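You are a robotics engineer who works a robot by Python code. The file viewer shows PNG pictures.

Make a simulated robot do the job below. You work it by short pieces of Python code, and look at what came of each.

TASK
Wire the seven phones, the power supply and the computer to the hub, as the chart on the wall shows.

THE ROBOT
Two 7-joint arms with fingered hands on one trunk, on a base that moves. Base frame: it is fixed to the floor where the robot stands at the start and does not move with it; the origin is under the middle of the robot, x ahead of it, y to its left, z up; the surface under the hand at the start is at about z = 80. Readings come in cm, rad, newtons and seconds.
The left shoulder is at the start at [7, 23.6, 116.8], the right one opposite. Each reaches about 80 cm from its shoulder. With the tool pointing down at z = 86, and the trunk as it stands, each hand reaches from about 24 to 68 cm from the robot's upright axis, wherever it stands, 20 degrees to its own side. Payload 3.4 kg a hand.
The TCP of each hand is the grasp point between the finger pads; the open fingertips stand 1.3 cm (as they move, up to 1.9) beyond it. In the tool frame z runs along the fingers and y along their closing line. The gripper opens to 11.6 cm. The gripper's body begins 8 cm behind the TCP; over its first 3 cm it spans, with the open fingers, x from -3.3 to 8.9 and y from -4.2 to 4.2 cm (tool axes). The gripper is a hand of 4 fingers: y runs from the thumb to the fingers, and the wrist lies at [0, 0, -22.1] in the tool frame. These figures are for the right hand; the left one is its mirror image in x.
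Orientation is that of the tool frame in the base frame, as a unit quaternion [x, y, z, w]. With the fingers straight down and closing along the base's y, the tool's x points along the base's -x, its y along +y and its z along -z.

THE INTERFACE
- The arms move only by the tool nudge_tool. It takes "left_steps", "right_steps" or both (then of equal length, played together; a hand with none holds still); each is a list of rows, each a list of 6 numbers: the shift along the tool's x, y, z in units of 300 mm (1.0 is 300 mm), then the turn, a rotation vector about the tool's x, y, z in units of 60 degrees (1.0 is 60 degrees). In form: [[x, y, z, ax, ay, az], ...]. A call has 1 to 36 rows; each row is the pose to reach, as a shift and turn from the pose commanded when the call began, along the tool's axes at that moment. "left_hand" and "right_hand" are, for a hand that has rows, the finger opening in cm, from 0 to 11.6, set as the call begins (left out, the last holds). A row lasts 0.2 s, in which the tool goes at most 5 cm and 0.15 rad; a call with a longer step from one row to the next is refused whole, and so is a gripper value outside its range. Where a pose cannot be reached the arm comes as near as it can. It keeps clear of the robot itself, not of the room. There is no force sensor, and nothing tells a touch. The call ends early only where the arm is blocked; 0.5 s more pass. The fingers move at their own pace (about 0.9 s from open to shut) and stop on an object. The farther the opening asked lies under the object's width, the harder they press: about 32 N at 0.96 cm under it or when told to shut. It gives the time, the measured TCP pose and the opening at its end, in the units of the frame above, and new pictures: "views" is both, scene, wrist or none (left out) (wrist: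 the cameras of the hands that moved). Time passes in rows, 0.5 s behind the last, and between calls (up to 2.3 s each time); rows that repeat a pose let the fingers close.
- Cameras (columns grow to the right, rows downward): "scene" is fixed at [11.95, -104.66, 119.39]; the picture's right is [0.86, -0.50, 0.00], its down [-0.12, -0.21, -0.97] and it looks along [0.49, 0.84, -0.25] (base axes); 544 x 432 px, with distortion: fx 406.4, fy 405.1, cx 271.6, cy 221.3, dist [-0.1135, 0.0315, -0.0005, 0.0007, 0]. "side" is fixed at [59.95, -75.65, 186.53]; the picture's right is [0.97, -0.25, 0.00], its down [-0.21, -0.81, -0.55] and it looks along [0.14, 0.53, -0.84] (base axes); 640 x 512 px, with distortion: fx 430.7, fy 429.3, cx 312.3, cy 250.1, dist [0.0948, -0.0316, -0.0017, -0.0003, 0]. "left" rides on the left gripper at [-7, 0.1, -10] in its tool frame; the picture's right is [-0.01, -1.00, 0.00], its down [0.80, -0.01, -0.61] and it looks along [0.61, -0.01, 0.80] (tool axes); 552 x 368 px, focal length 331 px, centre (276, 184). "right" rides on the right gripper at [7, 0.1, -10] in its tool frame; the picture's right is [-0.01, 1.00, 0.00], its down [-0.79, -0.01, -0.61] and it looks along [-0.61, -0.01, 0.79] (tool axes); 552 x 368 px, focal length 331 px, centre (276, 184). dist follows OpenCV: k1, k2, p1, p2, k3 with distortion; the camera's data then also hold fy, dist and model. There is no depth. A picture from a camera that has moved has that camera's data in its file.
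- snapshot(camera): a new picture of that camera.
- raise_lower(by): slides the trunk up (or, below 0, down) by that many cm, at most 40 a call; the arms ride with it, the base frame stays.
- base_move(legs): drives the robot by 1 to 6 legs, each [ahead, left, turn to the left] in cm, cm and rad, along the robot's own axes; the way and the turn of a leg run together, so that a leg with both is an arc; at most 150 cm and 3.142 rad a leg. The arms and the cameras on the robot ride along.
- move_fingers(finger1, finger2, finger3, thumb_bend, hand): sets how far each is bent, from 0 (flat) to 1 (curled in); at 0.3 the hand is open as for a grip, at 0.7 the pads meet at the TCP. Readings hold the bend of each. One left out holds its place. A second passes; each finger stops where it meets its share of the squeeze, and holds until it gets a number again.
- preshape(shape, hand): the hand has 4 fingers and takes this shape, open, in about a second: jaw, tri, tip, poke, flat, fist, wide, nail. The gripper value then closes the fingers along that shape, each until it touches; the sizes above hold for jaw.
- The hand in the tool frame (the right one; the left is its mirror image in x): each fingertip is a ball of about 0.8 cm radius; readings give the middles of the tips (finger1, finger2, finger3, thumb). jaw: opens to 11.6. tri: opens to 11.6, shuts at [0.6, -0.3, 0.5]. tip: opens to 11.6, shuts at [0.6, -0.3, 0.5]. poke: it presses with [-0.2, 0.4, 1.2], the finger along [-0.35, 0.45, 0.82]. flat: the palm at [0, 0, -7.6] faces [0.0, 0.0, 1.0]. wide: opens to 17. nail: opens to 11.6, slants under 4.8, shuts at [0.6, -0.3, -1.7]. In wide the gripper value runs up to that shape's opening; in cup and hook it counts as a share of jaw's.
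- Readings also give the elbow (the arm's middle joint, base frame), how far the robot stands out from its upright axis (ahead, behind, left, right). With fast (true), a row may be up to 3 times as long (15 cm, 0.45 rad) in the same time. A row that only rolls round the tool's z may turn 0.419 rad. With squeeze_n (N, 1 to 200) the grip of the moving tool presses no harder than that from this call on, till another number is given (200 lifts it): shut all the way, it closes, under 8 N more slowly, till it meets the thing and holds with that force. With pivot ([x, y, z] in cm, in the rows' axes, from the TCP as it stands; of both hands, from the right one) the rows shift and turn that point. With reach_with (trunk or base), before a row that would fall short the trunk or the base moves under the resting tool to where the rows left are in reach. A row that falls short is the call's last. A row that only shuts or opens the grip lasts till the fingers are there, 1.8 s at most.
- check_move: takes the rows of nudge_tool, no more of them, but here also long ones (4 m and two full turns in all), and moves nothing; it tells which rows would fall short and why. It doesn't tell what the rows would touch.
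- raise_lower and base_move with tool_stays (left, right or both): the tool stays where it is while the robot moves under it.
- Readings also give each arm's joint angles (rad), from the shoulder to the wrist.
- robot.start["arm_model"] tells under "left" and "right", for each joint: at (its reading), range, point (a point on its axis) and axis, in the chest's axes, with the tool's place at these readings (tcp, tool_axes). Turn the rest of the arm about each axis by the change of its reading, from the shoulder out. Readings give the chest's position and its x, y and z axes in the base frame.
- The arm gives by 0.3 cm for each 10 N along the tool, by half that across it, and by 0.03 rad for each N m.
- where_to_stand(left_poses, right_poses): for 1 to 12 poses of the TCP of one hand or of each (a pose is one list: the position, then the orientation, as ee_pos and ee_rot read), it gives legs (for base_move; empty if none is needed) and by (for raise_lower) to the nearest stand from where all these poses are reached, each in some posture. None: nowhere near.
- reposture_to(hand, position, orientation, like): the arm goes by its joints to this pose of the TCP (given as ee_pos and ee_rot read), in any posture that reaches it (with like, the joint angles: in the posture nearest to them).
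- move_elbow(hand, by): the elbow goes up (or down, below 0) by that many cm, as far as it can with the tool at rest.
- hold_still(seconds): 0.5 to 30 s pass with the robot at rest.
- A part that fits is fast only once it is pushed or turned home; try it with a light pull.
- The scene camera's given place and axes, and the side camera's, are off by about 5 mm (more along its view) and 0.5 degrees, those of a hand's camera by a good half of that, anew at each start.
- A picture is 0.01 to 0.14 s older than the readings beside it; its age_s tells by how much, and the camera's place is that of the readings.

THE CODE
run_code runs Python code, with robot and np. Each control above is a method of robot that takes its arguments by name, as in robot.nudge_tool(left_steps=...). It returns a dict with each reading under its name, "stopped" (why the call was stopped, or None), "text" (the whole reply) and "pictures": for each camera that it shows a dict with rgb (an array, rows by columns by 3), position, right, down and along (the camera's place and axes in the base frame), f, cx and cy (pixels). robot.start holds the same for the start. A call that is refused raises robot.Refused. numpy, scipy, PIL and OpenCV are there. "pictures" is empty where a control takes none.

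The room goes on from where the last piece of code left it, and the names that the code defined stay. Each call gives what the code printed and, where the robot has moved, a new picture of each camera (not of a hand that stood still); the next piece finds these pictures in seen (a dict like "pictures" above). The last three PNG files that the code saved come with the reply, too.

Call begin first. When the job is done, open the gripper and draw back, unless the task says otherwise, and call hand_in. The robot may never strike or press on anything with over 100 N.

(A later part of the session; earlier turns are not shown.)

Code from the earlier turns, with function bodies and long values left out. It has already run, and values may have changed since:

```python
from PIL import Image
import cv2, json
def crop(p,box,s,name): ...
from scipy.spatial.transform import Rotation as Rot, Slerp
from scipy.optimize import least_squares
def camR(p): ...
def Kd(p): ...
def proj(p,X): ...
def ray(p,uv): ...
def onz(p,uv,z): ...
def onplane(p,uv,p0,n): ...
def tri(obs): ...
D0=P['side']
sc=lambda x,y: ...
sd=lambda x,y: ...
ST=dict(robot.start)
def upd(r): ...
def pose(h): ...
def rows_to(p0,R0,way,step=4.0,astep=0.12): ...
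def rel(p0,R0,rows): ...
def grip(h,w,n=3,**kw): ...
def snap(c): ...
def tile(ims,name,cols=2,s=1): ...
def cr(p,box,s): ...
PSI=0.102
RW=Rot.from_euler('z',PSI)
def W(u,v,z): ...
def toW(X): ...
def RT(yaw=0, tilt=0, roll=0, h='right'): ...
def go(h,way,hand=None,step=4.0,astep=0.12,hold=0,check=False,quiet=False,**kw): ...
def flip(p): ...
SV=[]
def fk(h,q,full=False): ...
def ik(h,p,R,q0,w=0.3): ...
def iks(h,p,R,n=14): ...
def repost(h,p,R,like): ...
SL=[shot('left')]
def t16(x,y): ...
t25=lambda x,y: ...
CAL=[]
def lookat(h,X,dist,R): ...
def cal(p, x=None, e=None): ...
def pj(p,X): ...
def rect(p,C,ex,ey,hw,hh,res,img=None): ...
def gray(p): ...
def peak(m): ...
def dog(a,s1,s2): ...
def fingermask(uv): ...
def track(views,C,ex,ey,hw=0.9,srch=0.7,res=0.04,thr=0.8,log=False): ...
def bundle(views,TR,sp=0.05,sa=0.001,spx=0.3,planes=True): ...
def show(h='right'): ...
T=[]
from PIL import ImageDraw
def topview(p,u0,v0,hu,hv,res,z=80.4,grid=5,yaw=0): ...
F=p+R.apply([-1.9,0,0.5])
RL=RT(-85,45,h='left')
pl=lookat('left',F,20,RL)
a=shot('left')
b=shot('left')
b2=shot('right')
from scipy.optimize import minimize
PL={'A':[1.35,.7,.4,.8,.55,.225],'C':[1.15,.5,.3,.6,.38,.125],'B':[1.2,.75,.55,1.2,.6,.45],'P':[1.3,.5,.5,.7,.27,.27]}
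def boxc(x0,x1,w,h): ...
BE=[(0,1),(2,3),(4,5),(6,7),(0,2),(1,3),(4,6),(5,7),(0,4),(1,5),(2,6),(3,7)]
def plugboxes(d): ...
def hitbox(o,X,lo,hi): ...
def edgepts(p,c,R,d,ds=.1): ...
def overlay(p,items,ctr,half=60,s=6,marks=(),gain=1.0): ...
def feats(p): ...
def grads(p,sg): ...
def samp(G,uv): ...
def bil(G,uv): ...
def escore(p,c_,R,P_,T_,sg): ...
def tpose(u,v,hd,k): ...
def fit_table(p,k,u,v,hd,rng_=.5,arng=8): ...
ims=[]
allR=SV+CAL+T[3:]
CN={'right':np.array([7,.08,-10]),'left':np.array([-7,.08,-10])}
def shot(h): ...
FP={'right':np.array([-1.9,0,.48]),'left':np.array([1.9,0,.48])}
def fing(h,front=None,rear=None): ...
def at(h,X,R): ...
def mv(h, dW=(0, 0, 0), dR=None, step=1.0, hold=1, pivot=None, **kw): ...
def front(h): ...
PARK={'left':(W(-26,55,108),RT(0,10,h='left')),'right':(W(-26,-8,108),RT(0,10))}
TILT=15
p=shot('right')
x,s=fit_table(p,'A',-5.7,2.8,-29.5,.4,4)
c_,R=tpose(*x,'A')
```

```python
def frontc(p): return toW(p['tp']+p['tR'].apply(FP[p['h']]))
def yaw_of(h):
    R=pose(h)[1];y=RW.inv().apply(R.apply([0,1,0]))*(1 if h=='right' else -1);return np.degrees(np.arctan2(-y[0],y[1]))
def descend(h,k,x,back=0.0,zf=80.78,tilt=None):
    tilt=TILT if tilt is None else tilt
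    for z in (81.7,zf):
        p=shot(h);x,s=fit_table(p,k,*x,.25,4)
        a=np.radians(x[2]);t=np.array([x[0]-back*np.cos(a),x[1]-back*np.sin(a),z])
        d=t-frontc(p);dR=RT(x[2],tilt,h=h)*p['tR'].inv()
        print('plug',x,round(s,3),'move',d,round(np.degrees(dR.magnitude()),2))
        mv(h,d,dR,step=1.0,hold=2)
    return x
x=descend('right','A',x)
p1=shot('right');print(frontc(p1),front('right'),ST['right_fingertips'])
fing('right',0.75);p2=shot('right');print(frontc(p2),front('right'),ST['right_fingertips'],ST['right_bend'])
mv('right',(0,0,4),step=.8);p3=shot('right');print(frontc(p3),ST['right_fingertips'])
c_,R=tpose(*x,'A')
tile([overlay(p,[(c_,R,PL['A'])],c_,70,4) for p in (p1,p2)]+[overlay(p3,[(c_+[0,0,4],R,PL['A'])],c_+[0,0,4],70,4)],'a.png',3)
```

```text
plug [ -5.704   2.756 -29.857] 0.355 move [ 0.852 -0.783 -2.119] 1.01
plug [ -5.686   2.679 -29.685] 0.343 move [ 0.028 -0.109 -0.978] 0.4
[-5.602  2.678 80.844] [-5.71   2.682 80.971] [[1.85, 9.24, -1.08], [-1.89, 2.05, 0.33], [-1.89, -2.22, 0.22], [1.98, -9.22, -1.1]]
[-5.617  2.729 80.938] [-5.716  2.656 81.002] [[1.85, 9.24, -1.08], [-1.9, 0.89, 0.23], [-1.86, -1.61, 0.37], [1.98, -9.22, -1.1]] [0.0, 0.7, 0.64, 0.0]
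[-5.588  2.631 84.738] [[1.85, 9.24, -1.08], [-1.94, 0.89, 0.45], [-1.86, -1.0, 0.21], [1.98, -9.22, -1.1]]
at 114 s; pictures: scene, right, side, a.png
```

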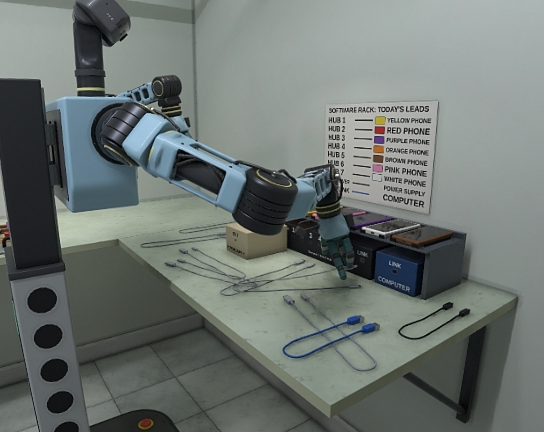

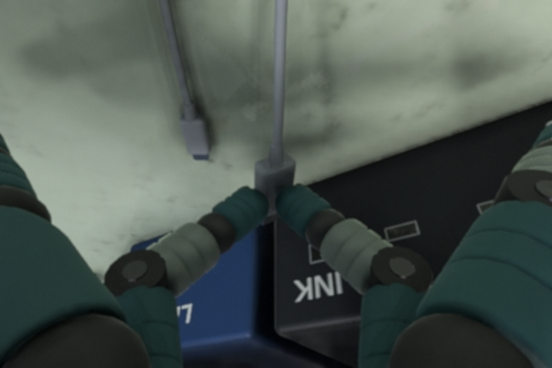

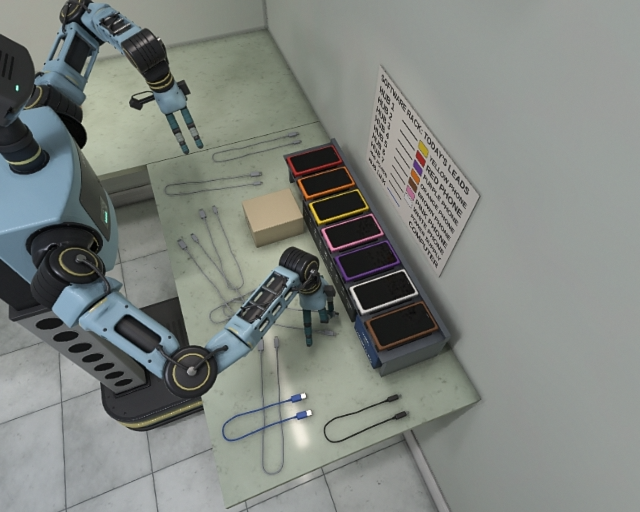

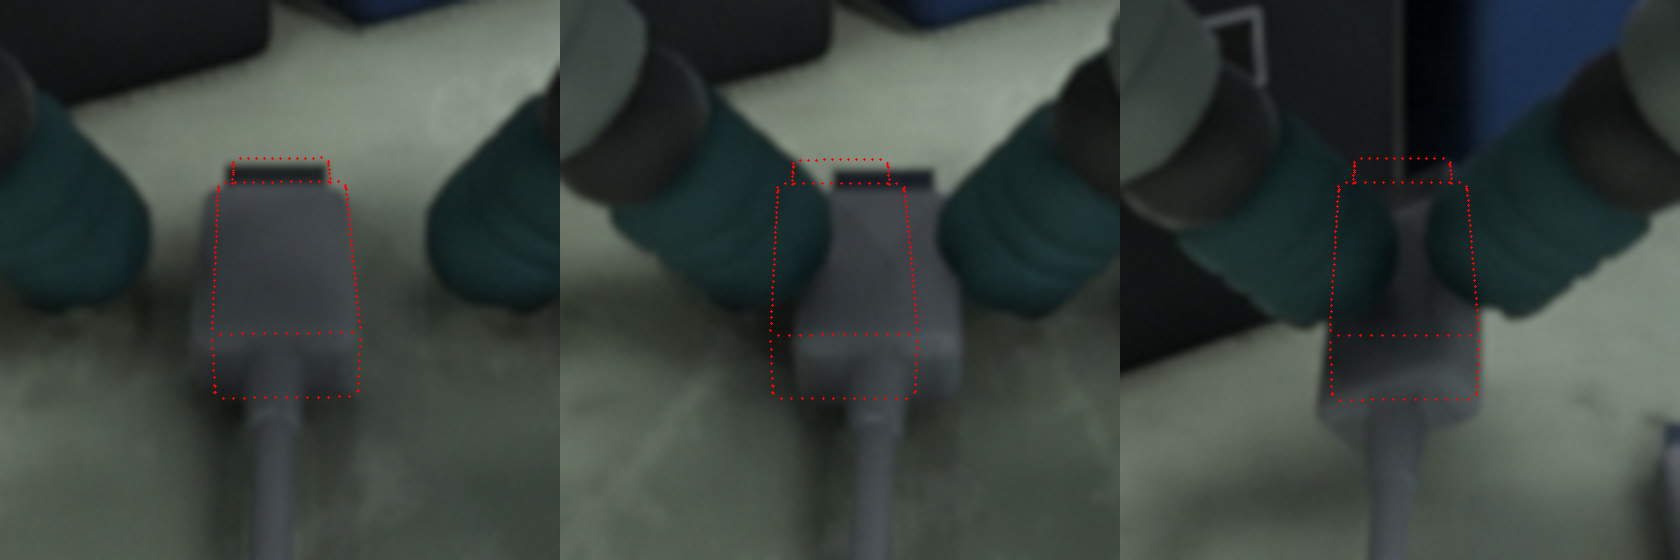

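```python
go('right',at('right',W(-14,6,90),RT(10,TILT)),step=2,hold=1)
p,R=pose('right');F=p+R.apply(FP['right'])
RL=RT(-105,42,h='left');pl=lookat('left',F-[0,0,.5],21,RL);print(toW(F),toW(pl))
go('left',[(W(-22,30,104),RT(-70,30,h='left')),(pl,RL)],hold=2)
a=shot('left');b=shot('right')
tile([overlay(a,[],F,60,7,[b['tp']+b['tR'].apply(t) for t in b['tips']],1.5),overlay(b,[],F,60,7,[b['tp']+b['tR'].apply(t) for t in b['tips']],1.5)],'a.png',2)
print(ST['right_fingertips'])
```

```text
off target right [-0.09  0.22  0.2 ] 0.001 ["right joints allow a turn about the tool's z of: [4.014, -1.92]"]
[-14.063   6.227  90.197] [-11.803  14.681  90.827]
[[1.85, 9.24, -1.08], [-1.94, 0.89, 0.45], [-1.87, -0.86, 0.17], [1.98, -9.22, -1.1]]
at 120 s; pictures: scene, right, left, side, a.png
```

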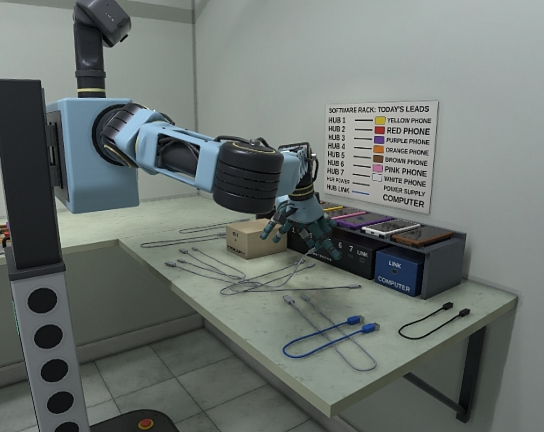

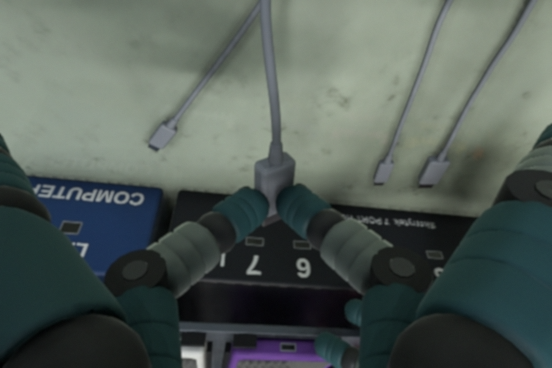

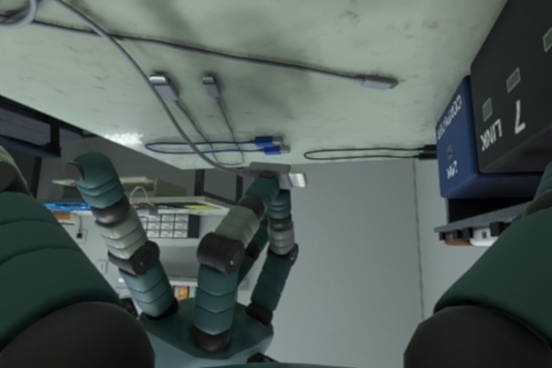

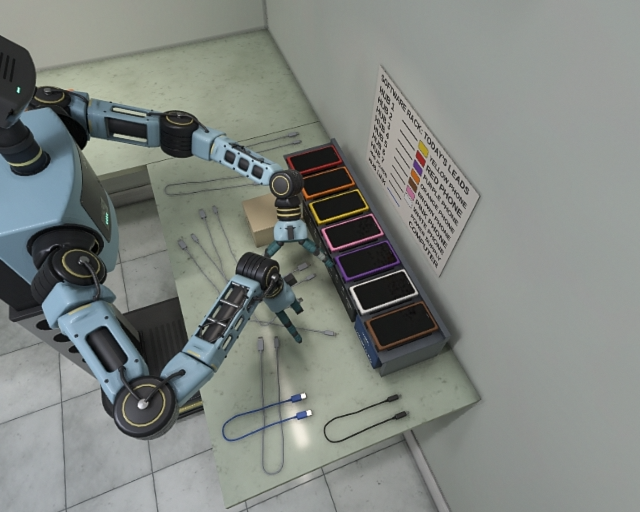

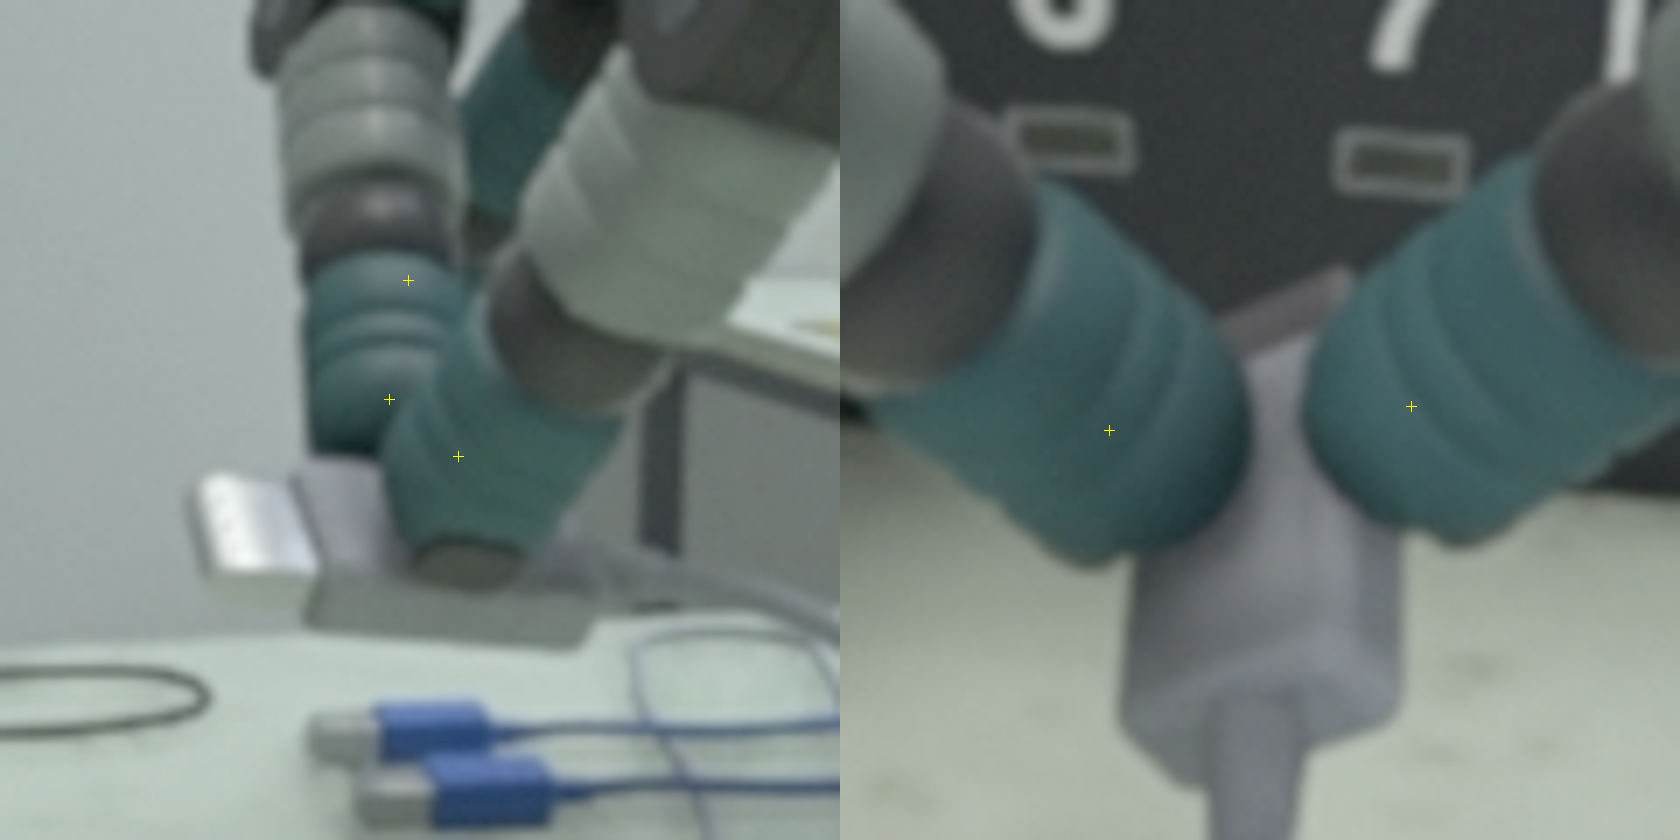

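```python
OBS=(pl,RL)
go('left',(pl+[0,3,6],RL))
go('right',at('right',W(-12,6,81.6),RT(-10,TILT)),step=1.5,hold=1)
fing('right',0.58)
mv('right',(0,0,4),step=2)
upd(robot.preshape(shape='nail',hand='right'));grip('right',3.2,4)
FP['right']=np.array([-1.9,0,-1.65]);FP['left']=np.array([1.9,0,-1.65])
print(ST['right_fingertips'])
go('right',at('right',W(-13,6,83.5),RT(-10,0)),step=2,hold=1)
p=shot('right');x,s=fit_table(p,'A',-12,6,-10,1.0,12);print(x,s,front('right'),ST['right_fingertips'])
c_,R=tpose(*x,'A');tile([overlay(p,[(c_,R,PL['A'])],c_,90,4)],'a.png',1)
```

```text
[[1.84, 2.4, -1.66], [-1.89, 2.36, -1.7], [-1.86, -2.44, -1.71], [1.9, -2.45, -1.72]]
off target right [-0.04  0.12  0.33] 0.004 ["right joints allow a turn about the tool's z of: [4.189, -2.269]"]
[-12.817   4.735   6.078] 0.2072782995300601 [-13.03    6.118  83.83 ] [[1.84, 2.4, -1.66], [-1.89, 2.36, -1.7], [-1.86, -2.44, -1.71], [1.9, -2.45, -1.72]]
at 131 s; pictures: scene, right, left, side, a.png
```

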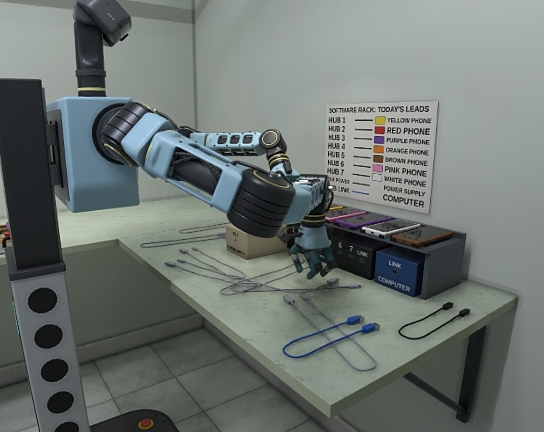

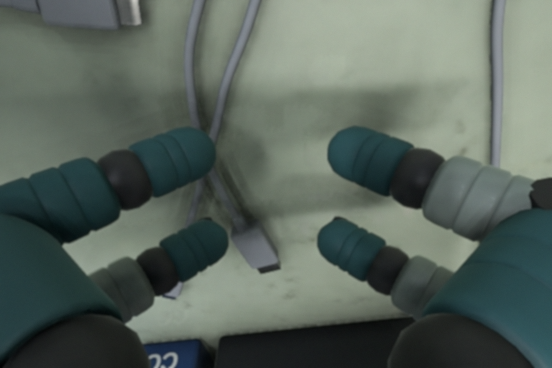

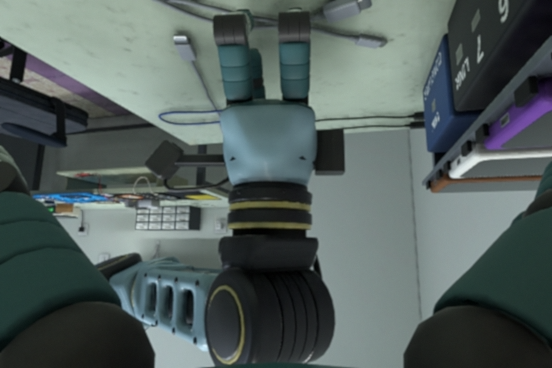

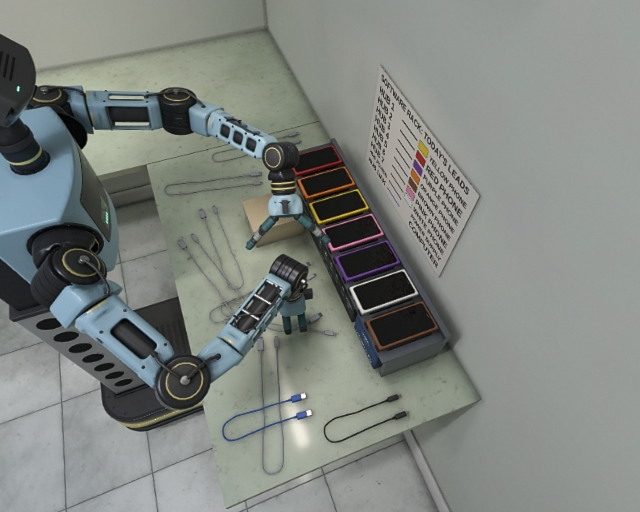

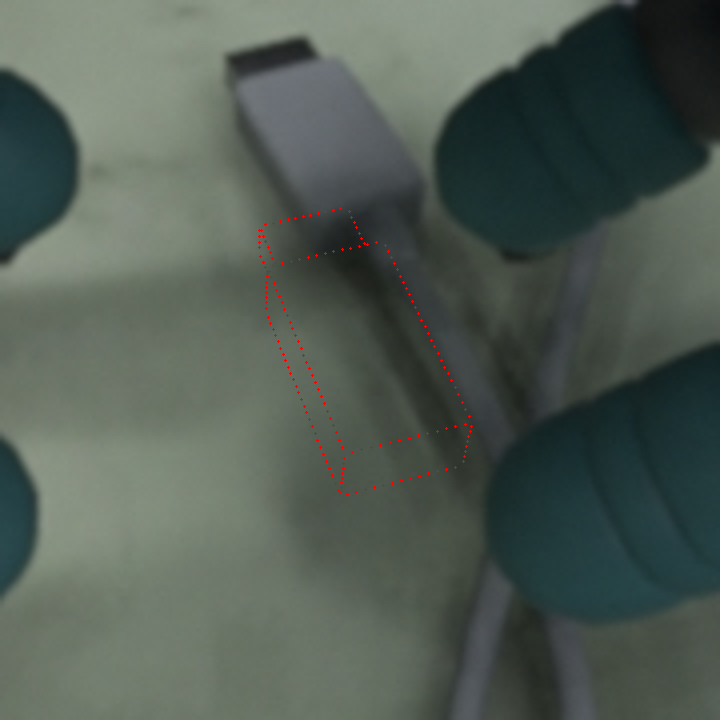

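```python
def guess(p,px,z=80.7): return toW(onz(p,px,z))
g=guess(p,(551-255,367-245));print(g)
x,s=fit_table(p,'A',g[0],g[1],8,.6,12);print(x,s)
go('right',at('right',W(x[0],x[1],83),RT(x[2],0)),step=2,hold=1)
grip('right',2.5,3)
x=descend('right','A',x,zf=80.85,tilt=0)
p1=shot('right');print(frontc(p1),front('right'),ST['right_fingertips'])
grip('right',0,6,squeeze_n=5);p2=shot('right');print(frontc(p2),front('right'),ST['right_fingertips'],ST['right_bend'])
mv('right',(0,0,4),step=.8);p3=shot('right');print(frontc(p3),ST['right_fingertips'])
c_,R=tpose(*x,'A')
tile([overlay(p,[(c_,R,PL['A'])],c_,70,4,gain=1.4) for p in (p1,p2)]+[overlay(p3,[(c_+[0,0,4],R,PL['A'])],c_+[0,0,4],70,4,gain=1.4)],'a.png',3)
```

```text
[-9.645  4.465 80.7  ]
[-9.484  4.411 10.929] 0.3388233851023162
off target right [-0.24 -0.18 -0.15] 0.0 ["right joints allow a turn about the tool's z of: [5.236, -1.745]"]
plug [-9.498  4.324 12.27 ] 0.348 move [ 0.155  0.064 -1.1  ] 1.32
plug [-9.479  4.401 12.342] 0.336 move [-0.039  0.101 -0.97 ] 0.24
[-9.517  4.546 80.975] [-9.705  4.526 81.047] [[1.9, 2.0, -1.77], [-1.94, 2.03, -1.66], [-1.95, -2.05, -1.67], [1.91, -1.93, -1.7]]
[-9.513  4.555 80.988] [-9.702  4.539 81.037] [[1.92, 0.68, -1.69], [-1.9, 1.41, -1.85], [-1.87, -1.33, -1.67], [1.9, -0.67, -1.7]] [0.75, 0.72, 0.71, 0.56]
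[-9.506  4.534 84.718] [[1.92, 0.68, -1.69], [-1.9, 1.41, -1.85], [-1.87, -1.33, -1.67], [1.9, -0.67, -1.7]]
at 140 s; pictures: scene, right, side, a.png
```

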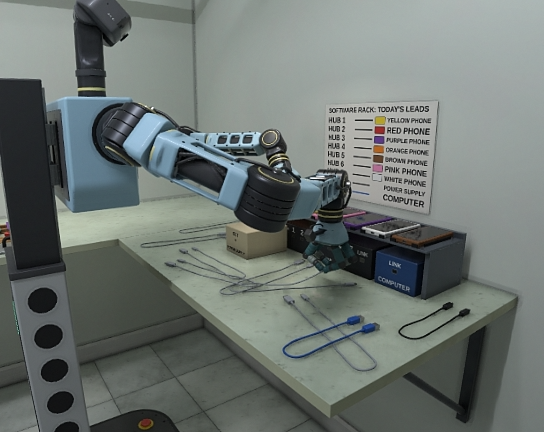

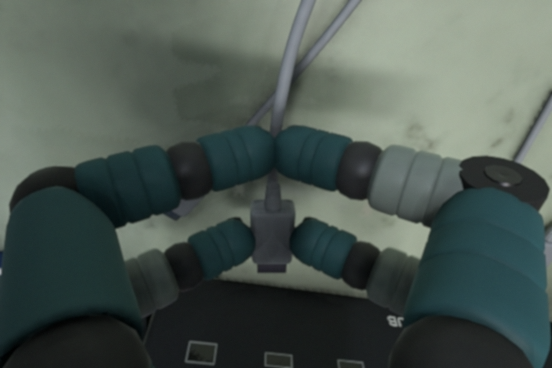

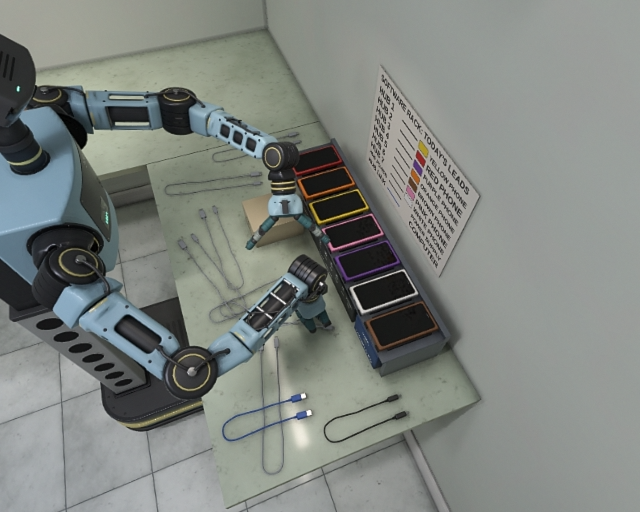

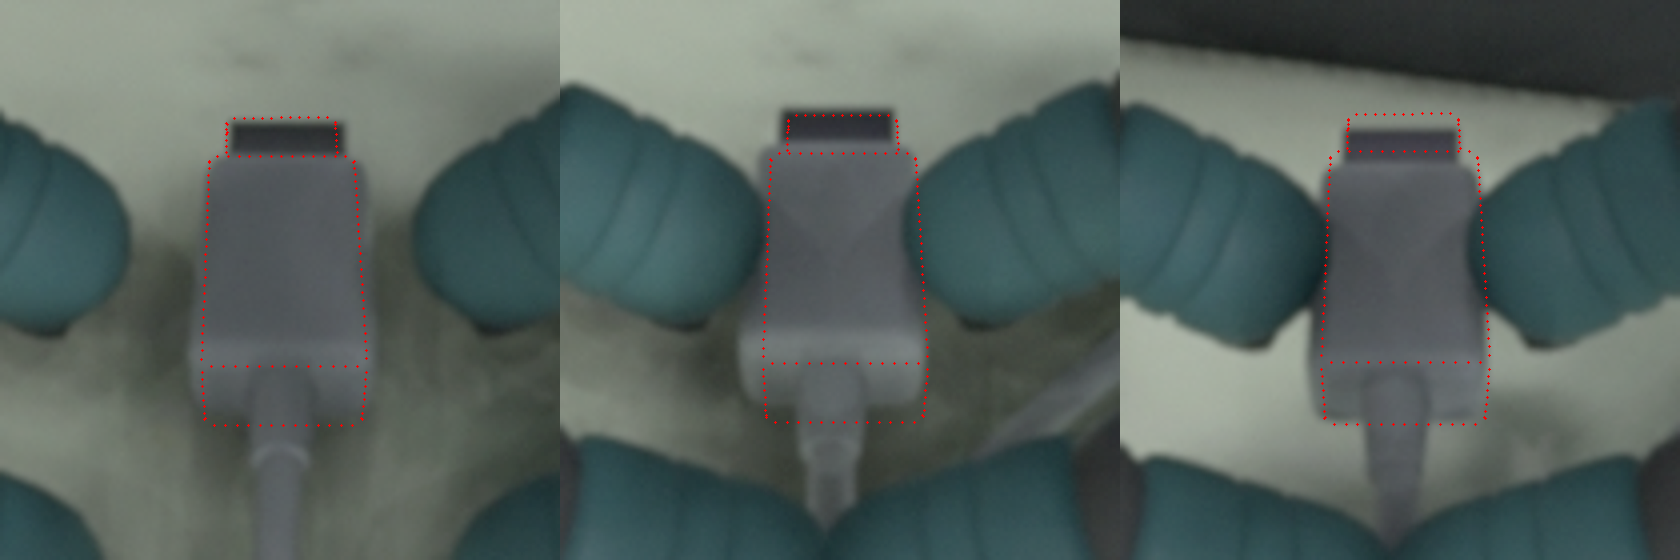

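```python
go('right',at('right',W(-14,6,90),RT(10,8)),step=2,hold=1)
p,R=pose('right');F=p+R.apply(FP['right'])
RL=RT(-110,46,h='left');pl=lookat('left',F-[0,0,.5],21,RL);print(toW(F),toW(pl))
go('left',[(pl,RL)],hold=2)
a=shot('left');b=shot('right')
tile([overlay(a,[],F,60,7,[b['tp']+b['tR'].apply(t) for t in b['tips']],1.5),overlay(b,[],F,60,7,[b['tp']+b['tR'].apply(t) for t in b['tips']],1.5)],'a.png',2)
print(ST['right_fingertips'])
```

```text
[-14.194   6.034  89.916] [-11.186  14.313  89.932]
STOPPED: stopped in row 4 (left hand): the arm was blocked; the commanded pose is now the measured one
off target left [-0.24  0.63  2.54] 0.046 ["left joints allow a turn about the tool's z of: [0.175, -5.934]", 'stopped in row 4 (left hand): the arm was blocked; the commanded pose is now the measured one']
[[1.92, 0.68, -1.69], [-1.9, 1.41, -1.85], [-1.87, -1.33, -1.67], [1.9, -0.67, -1.7]]
at 142 s; pictures: scene, right, left, side, a.png
```

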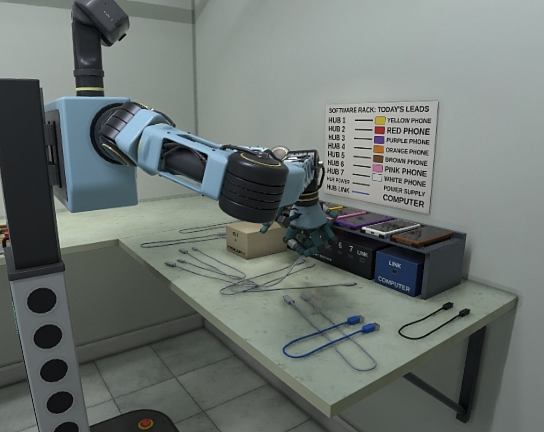

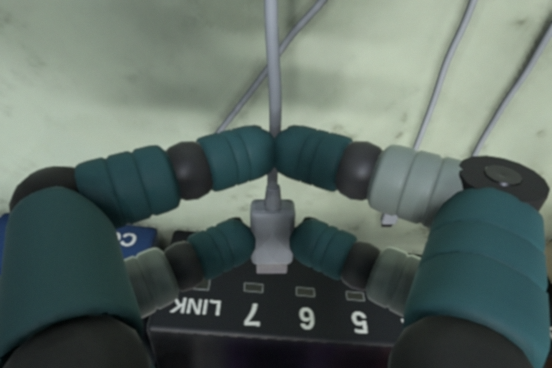

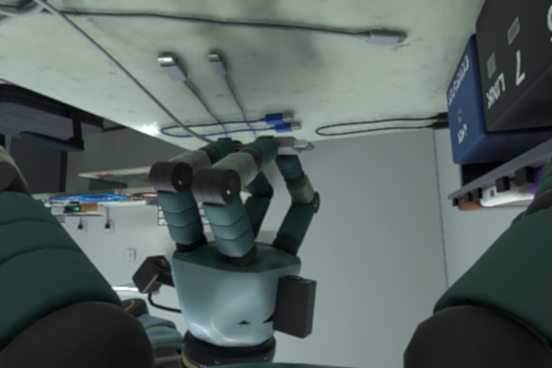

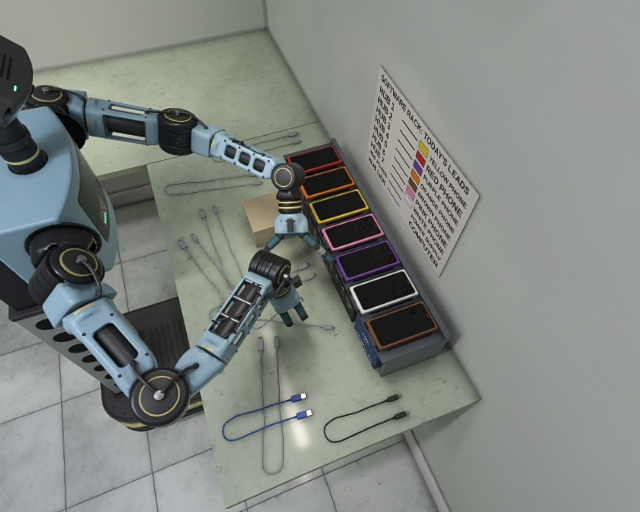

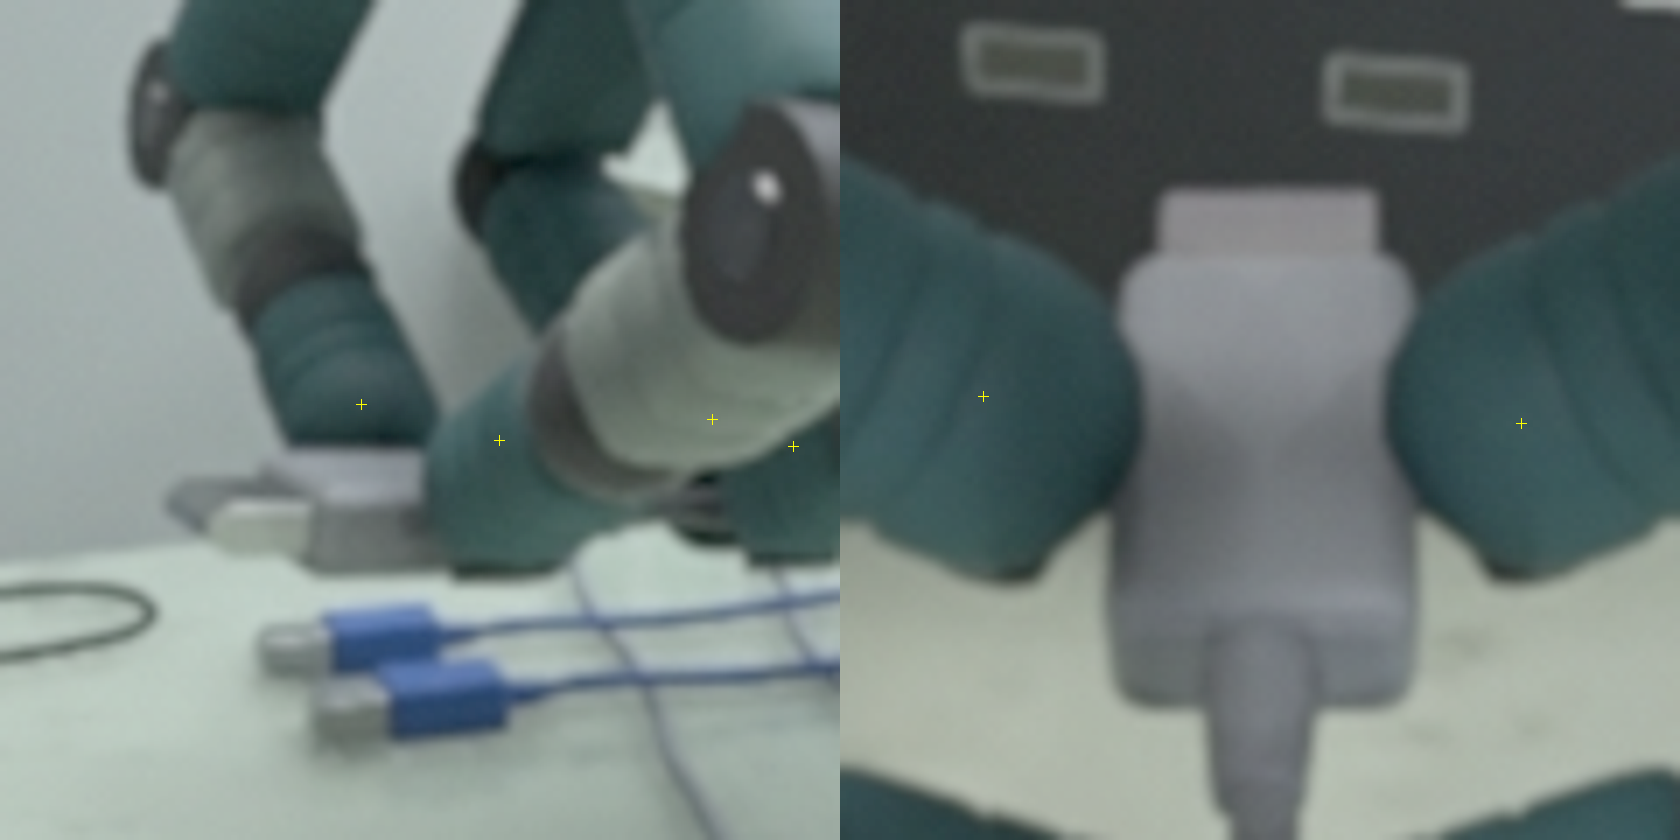

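```python
mv('left',(-4,3,5),step=2)
PSU=dict(lo=np.array([-18.3,31.5,80]),hi=np.array([-3.2,43.5,88.2]))
def handsph(h,tips=None):
    tips=np.array(ST[h+'_fingertips']) if tips is None else tips
    S=[];sx=1 if h=='right' else -1
    for t in tips:
        sg=np.sign(t[1]) if abs(t[1])>.3 else 1
        b=np.array([2.5,-7.6]);e=np.array([abs(t[1]),t[2]]);L1,L2=4.5,5.3
        d=min(np.linalg.norm(e-b),L1+L2-.01);a=(L1**2-L2**2+d*d)/(2*d);hh=np.sqrt(max(L1**2-a*a,0));dv=(e-b)/np.linalg.norm(e-b)
        k=b+a*dv+hh*np.array([dv[1],-dv[0]])
        for s in(0,.33,.66,1): q=e+(k-e)*s;S.append([t[0],sg*q[0],q[1],.8+.45*s])
        for s in(.5,1): q=k+(b-k)*s;S.append([t[0],sg*q[0],q[1],1.3])
    for x in(-2.3,2.3):
        for y in(-3.2,0,3.2):
            for z in(-8.6,-11): S.append([x,y,z,1.0])
    S+= [[sx*7.3,0,-10.3,1.8],[sx*5,0,-10.3,1.0],[-sx*4.2,1.5,-10.4,1],[-sx*4.2,-1.5,-10.4,1],[0,0,-15.5,3.2],[0,0,-22,4.5]]
    return np.array(S)
def obstacles():
    return {'table':([-42,-29,70],[20,120,80]),'hub':([-.95,-13.5,80],[19,38,88]),'shelf':([-1.5,-15.5,90.9],[19,54,91.7]),'phones':([-1.2,-14,91],[19,52,93.4]),
     'legL':([-1,52,80],[19,53.5,91]),'legR':([-.5,-15.5,80],[19,-14,91]),'wall':([19,-200,0],[30,200,300]),'psu':(PSU['lo'],PSU['hi']),**EXTRA}
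EXTRA={}
def clear(h,p,R,tips=None,skip=()):
    S=handsph(h,tips);X=toW(p+R.apply(S[:,:3]));out={}
    for k,(lo,hi) in obstacles().items():
        if k in skip: continue
        q=np.maximum(np.array(lo)-X,X-np.array(hi));d=np.linalg.norm(np.maximum(q,0),axis=1)+np.minimum(q.max(1),0)-S[:,3];out[k]=d.min()
    o='left' if h=='right' else 'right';po,Ro=pose(o);So=handsph(o);Xo=toW(po+Ro.apply(So[:,:3]))
    if 'other' not in skip: out['other']=(np.linalg.norm(X[:,None]-Xo[None],axis=2)-S[:,3:4]-So[None,:,3]).min()
    k=min(out,key=out.get);return round(out[k],2),k
_go=go
def go(h,way,margin=0.8,skip=(),**kw):
    if isinstance(way,tuple): way=[way]
    p0,Rr=pose(h);c0=clear(h,p0,Rr,skip=skip)[0]
    rows=rows_to(p0,Rr,way,1.0,.06)
    cs=[clear(h,p,R,skip=skip) for p,R in rows];i=int(np.argmin([c[0] for c in cs]))
    if cs[i][0]<min(margin,c0-.05): raise RuntimeError('too close %s at %s'%(cs[i],toW(rows[i][0])))
    return _go(h,way,**kw)
print('blocked pose',clear('left',pl,RL),'now',clear('left',*pose('left')),clear('right',*pose('right')))
d=snap('side')
tile([cr(D0,(270,130,470,390),3),cr(d,(270,130,470,390),3)],'a.png')
A0,B0,P10=a,b,p1
```

```text
blocked pose (np.float64(-0.26), 'shelf') now (np.float64(4.84), 'phones') (np.float64(7.92), 'other')
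at 144 s; pictures: scene, left, side, a.png
```

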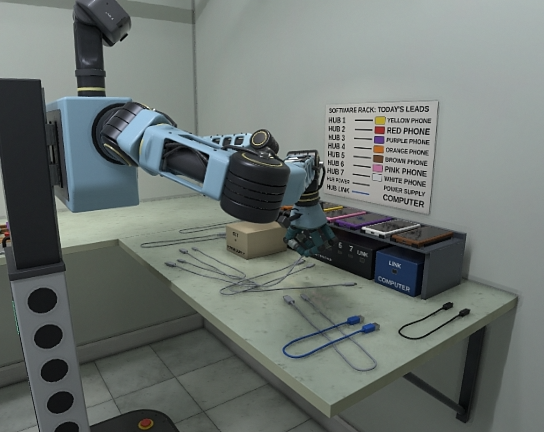

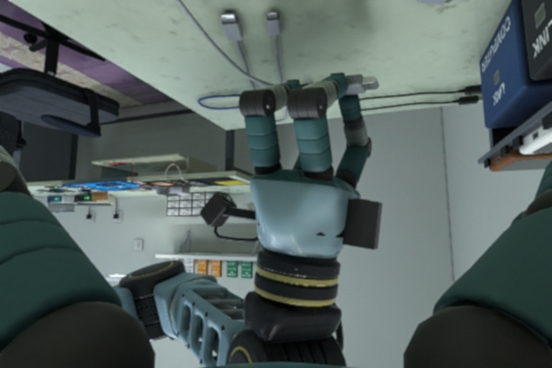

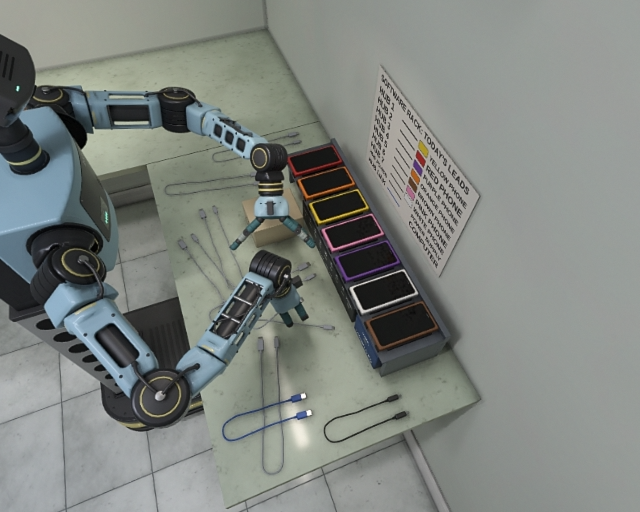

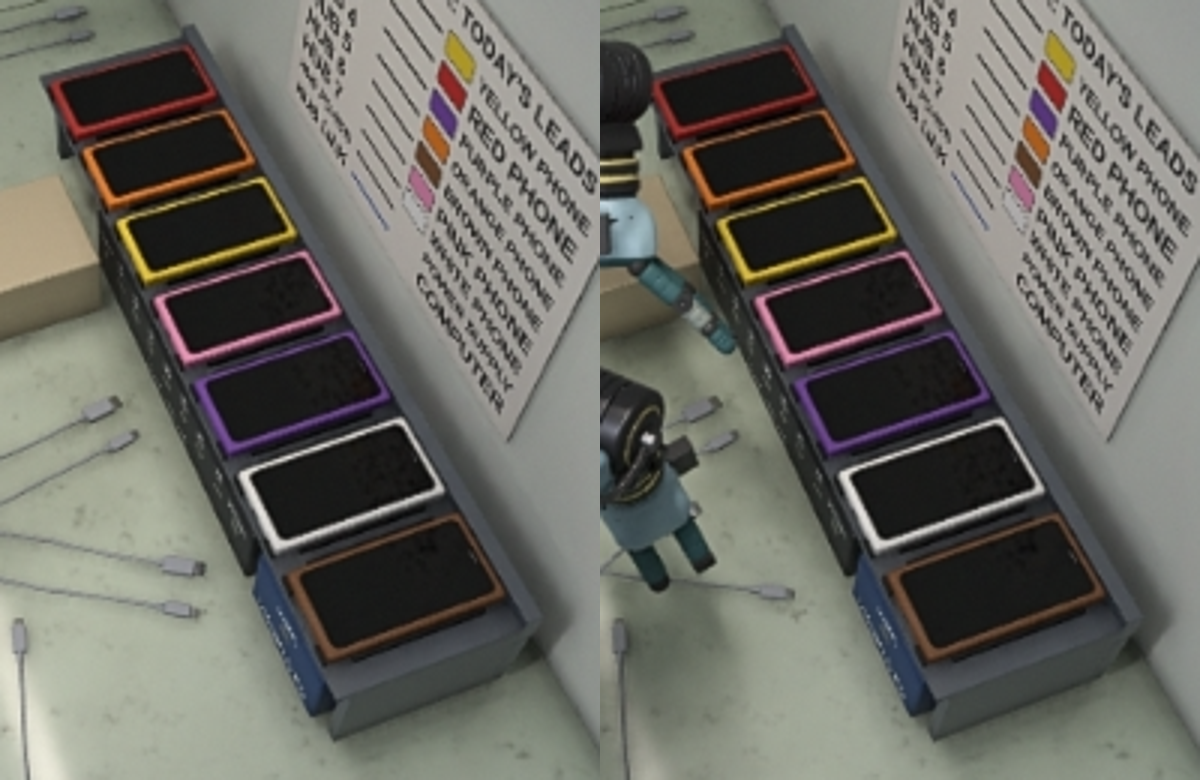

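```python
# dims: body half L,W,H, metal length, half W,H, body corner radius, metal radius
PD={'A':np.array([1.35,.75,.4,.8,.6,.225,.15,.02]),'C':np.array([1.15,.55,.3,.6,.41,.125,.15,.1]),'B':np.array([1.2,.8,.6,1.2,.6,.45,.15,.02]),'P':np.array([1.3,.55,.5,.7,.27,.27,.15,.25])}
def sil(o,d,ds=.09):
    # samples of the outline as seen from o (plug frame): returns (box, edge, s, normal) descriptors
    out=[]
    for bi in(0,1):
        b=inner(d,bi);cen=b.mean(0)
        for k,(i,j) in enumerate(BE):
            if bi==1 and i<4 and j<4: continue
            t=b[j]-b[i];L=np.linalg.norm(t)
            if L<.12: continue
            t=t/L;m=(b[i]+b[j])/2;q=np.sign(np.round(m-cen,6));q=q*(np.abs(t)<.5)
            n=np.cross(t,m-o);n/=np.linalg.norm(n)
            if n@q<0:n=-n
            w=1
            if (n*q).min()<-.04:
                if ((o-m)*q)[q!=0].min()<=0: continue
                n=q/np.linalg.norm(q);w=.3 if bi==0 else .7
            N=max(2,int(L/ds))
            for s in np.linspace(.04/L,1-.04/L,N): out.append([bi,i,j,s,*n,w])
    return np.array(out)
def inner(d,bi):
    if bi==0: r=d[6];return boxc(-d[0]+r,d[0]-r,d[1]-r,d[2]-r)
    r=d[7];return boxc(d[0]-.2,d[0]+d[3]-r,max(d[4]-r,.005),max(d[5]-r,.005))
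def silpts(S,d):
    B=np.array([inner(d,0),inner(d,1)]);bi,i,j=S[:,:3].T.astype(int);s=S[:,3:4]
    t=B[bi,j]-B[bi,i];return B[bi,i]+s*t+S[:,4:7]*np.where(bi==0,d[6],d[7])[:,None],t/np.linalg.norm(t,axis=1)[:,None]
def occl(p,X,sph):
    if sph is None or not len(sph): return np.zeros(len(X),bool)
    o=p['position'];dv=X-o;L=np.linalg.norm(dv,axis=1);dv=dv/L[:,None];c=sph[:,:3]-o;t=dv@c.T
    return ((np.sum(c*c,1)[None]-t*t<sph[:,3]**2)&(t<L[:,None]+1.0)).any(1)
def wsph(p,pad=.12):
    S=handsph(p['h'],p['tips'])[:24];return np.c_[p['tp']+p['tR'].apply(S[:,:3]),S[:,3]+pad]
def G2(p):
    if '_G' not in p:
        a=p['rgb'].astype(np.float32);F=np.dstack([cv2.GaussianBlur(a.mean(2),(0,0),.7),cv2.GaussianBlur(3*(a[...,2]-a[...,1]),(0,0),1.),cv2.GaussianBlur(2*(a[...,0]-a[...,1]),(0,0),1.)])
        p['_G']=np.dstack([np.gradient(F,axis=1),np.gradient(F,axis=0)])
    return p['_G']
def measure(p,c_,R,d,rad,sph,xmax=None):
    o=R.inv().apply(p['position']-c_);S=sil(o,d);P_,T_=silpts(S,d)
    ok=np.ones(len(S),bool);e=.05
    ok&=~((S[:,0]==1)&(hitbox(o,P_,-d[:3]+e,d[:3]-e)|(P_[:,0]<d[0]+.05)))
    ok&=~((S[:,0]==0)&hitbox(o,P_,np.array([d[0],-d[4],-d[5]]),np.array([d[0]+d[3],d[4],d[5]]))&(o[0]>0))
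    ok&=~hitbox(o,P_,np.array([-d[0]-3,-.38,-.38]),np.array([-d[0]+.03,.38,.38]))
    if xmax is not None: ok&=P_[:,0]<xmax
    X=c_+R.apply(P_);ok&=~occl(p,X,sph)
    S,X,T_=S[ok],X[ok],T_[ok];uv=pj(p,X);t=pj(p,X+.01*R.apply(T_))-uv;t/=np.linalg.norm(t,axis=1)[:,None]+1e-9;n=np.c_[-t[:,1],t[:,0]]
    ks=np.arange(-rad,rad+.01,.25);M=np.zeros((len(S),len(ks)))
    for a,k in enumerate(ks):
        g=sum(bil(G2(p),uv+k*n+w*t) for w in(-1,0,1))/3;M[:,a]=np.linalg.norm(g[:,:3]*n[:,:1]+g[:,3:]*n[:,1:],axis=1)
    lm=np.zeros_like(M);lm[:,1:-1]=M[:,1:-1]*(M[:,1:-1]>=M[:,:-2])*(M[:,1:-1]>=M[:,2:])
    a=np.argmax(lm*np.exp(-.5*(ks/(rad*.8))**2),1);mg=lm[np.arange(len(a)),a];ok=mg>1.5
    return S[ok],(uv+ks[a][:,None]*n)[ok],n[ok],(S[:,7]*np.sqrt(np.clip(mg/8,0,1)))[ok]
def eres(p,c_,R,d,m):
    S,uv,n,w=m;return np.sum((pj(p,c_+R.apply(silpts(S,d)[0]))-uv)*n,1)*w
def rob(r): return np.sign(r)*np.sqrt(np.log1p(r**2))
def ov2(p,c_,R,d,m=None,half=60,s=6,gain=1.4,marks=(),ctr=None):
    uv=pj(p,c_+R.apply([.3,0,0]) if ctr is None else ctr);x0,y0=int(uv[0]-half),int(uv[1]-half)
    a=cr(p,(x0,y0,x0+2*half,y0+2*half),s);a=(255*(a/255.)**(1/gain)).astype(np.uint8)
    im=Image.fromarray(a);dr=ImageDraw.Draw(im);f=lambda uv:(uv-[x0,y0]+.5)*s-.5
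    S=sil(R.inv().apply(p['position']-c_),d) if m is None else m[0]
    if m is not None:
        for x,y in f(m[1]): dr.point([x,y],fill=(0,255,0))
    for x,y in f(pj(p,c_+R.apply(silpts(S,d)[0]))): dr.rectangle([x-.5,y-.5,x+.5,y+.5],fill=(255,0,0))
    for X in marks:
        x,y=f(pj(p,np.array(X)));dr.line([x-3,y,x+3,y],fill=(255,255,0));dr.line([x,y-3,x,y+3],fill=(255,255,0))
    return np.array(im)
def tp2(x,d): return W(x[0],x[1],80.02+d[2]),Rot.from_euler('z',PSI+np.radians(x[2]))
def fitdims(k,views,xs):
    d=PD[k].copy();xs=np.array(xs,float)
    for rad in(3,2.5,2,2):
        ms=[measure(p,*tp2(x,d),d,rad,wsph(p) if 'tips' in p else None) for p,x in zip(views,xs)]
        def f(z):
            dd=np.r_[z[:7],d[7]];X=z[7:].reshape(-1,3)
            return np.r_[np.concatenate([rob(eres(p,*tp2(x,dd),dd,m)/.5) for p,x,m in zip(views,X,ms)]),(z[:7]-PD[k][:7])/.05]
        s=least_squares(f,np.r_[d[:7],xs.ravel()]);d[:7]=s.x[:7];xs=s.x[7:].reshape(-1,3)
    print(k,d,xs);return d,[ov2(p,*tp2(x,d),d,m,half=55 if 'tips' in p else 40,s=4.36 if 'tips' in p else 6) for p,x,m in zip(views,xs,ms)]
vs=[cal(CAL[i]) for i in(2,3,4)]
dA,i1=fitdims('A',vs+[P10],[(-5.77,2.86,-29.9),(-5.62,2.8,-29.3),(-5.68,2.83,-29.8),(-9.48,4.36,12.3)])
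dC,i2=fitdims('C',vs+[cal(CAL[7])],[(-7.34,-.81,-28.9),(-7.19,-.9,-29.5),(-7.24,-.84,-30.5),(-7.25,-.86,-29.5)])
tile(i1+i2,'a.png',4)
```

```text
A [1.373 0.787 0.403 0.817 0.585 0.171 0.119 0.02 ] [[ -5.74    2.874 -29.907]
 [ -5.589   2.824 -29.557]
 [ -5.64    2.835 -29.975]
 [ -9.401   4.404  10.85 ]]
C [1.181 0.596 0.298 0.642 0.427 0.105 0.139 0.1  ] [[ -7.317  -0.78  -29.767]
 [ -7.178  -0.878 -29.485]
 [ -7.204  -0.858 -30.628]
 [ -7.42   -0.756 -30.037]]
at 144 s; pictures: a.png
```

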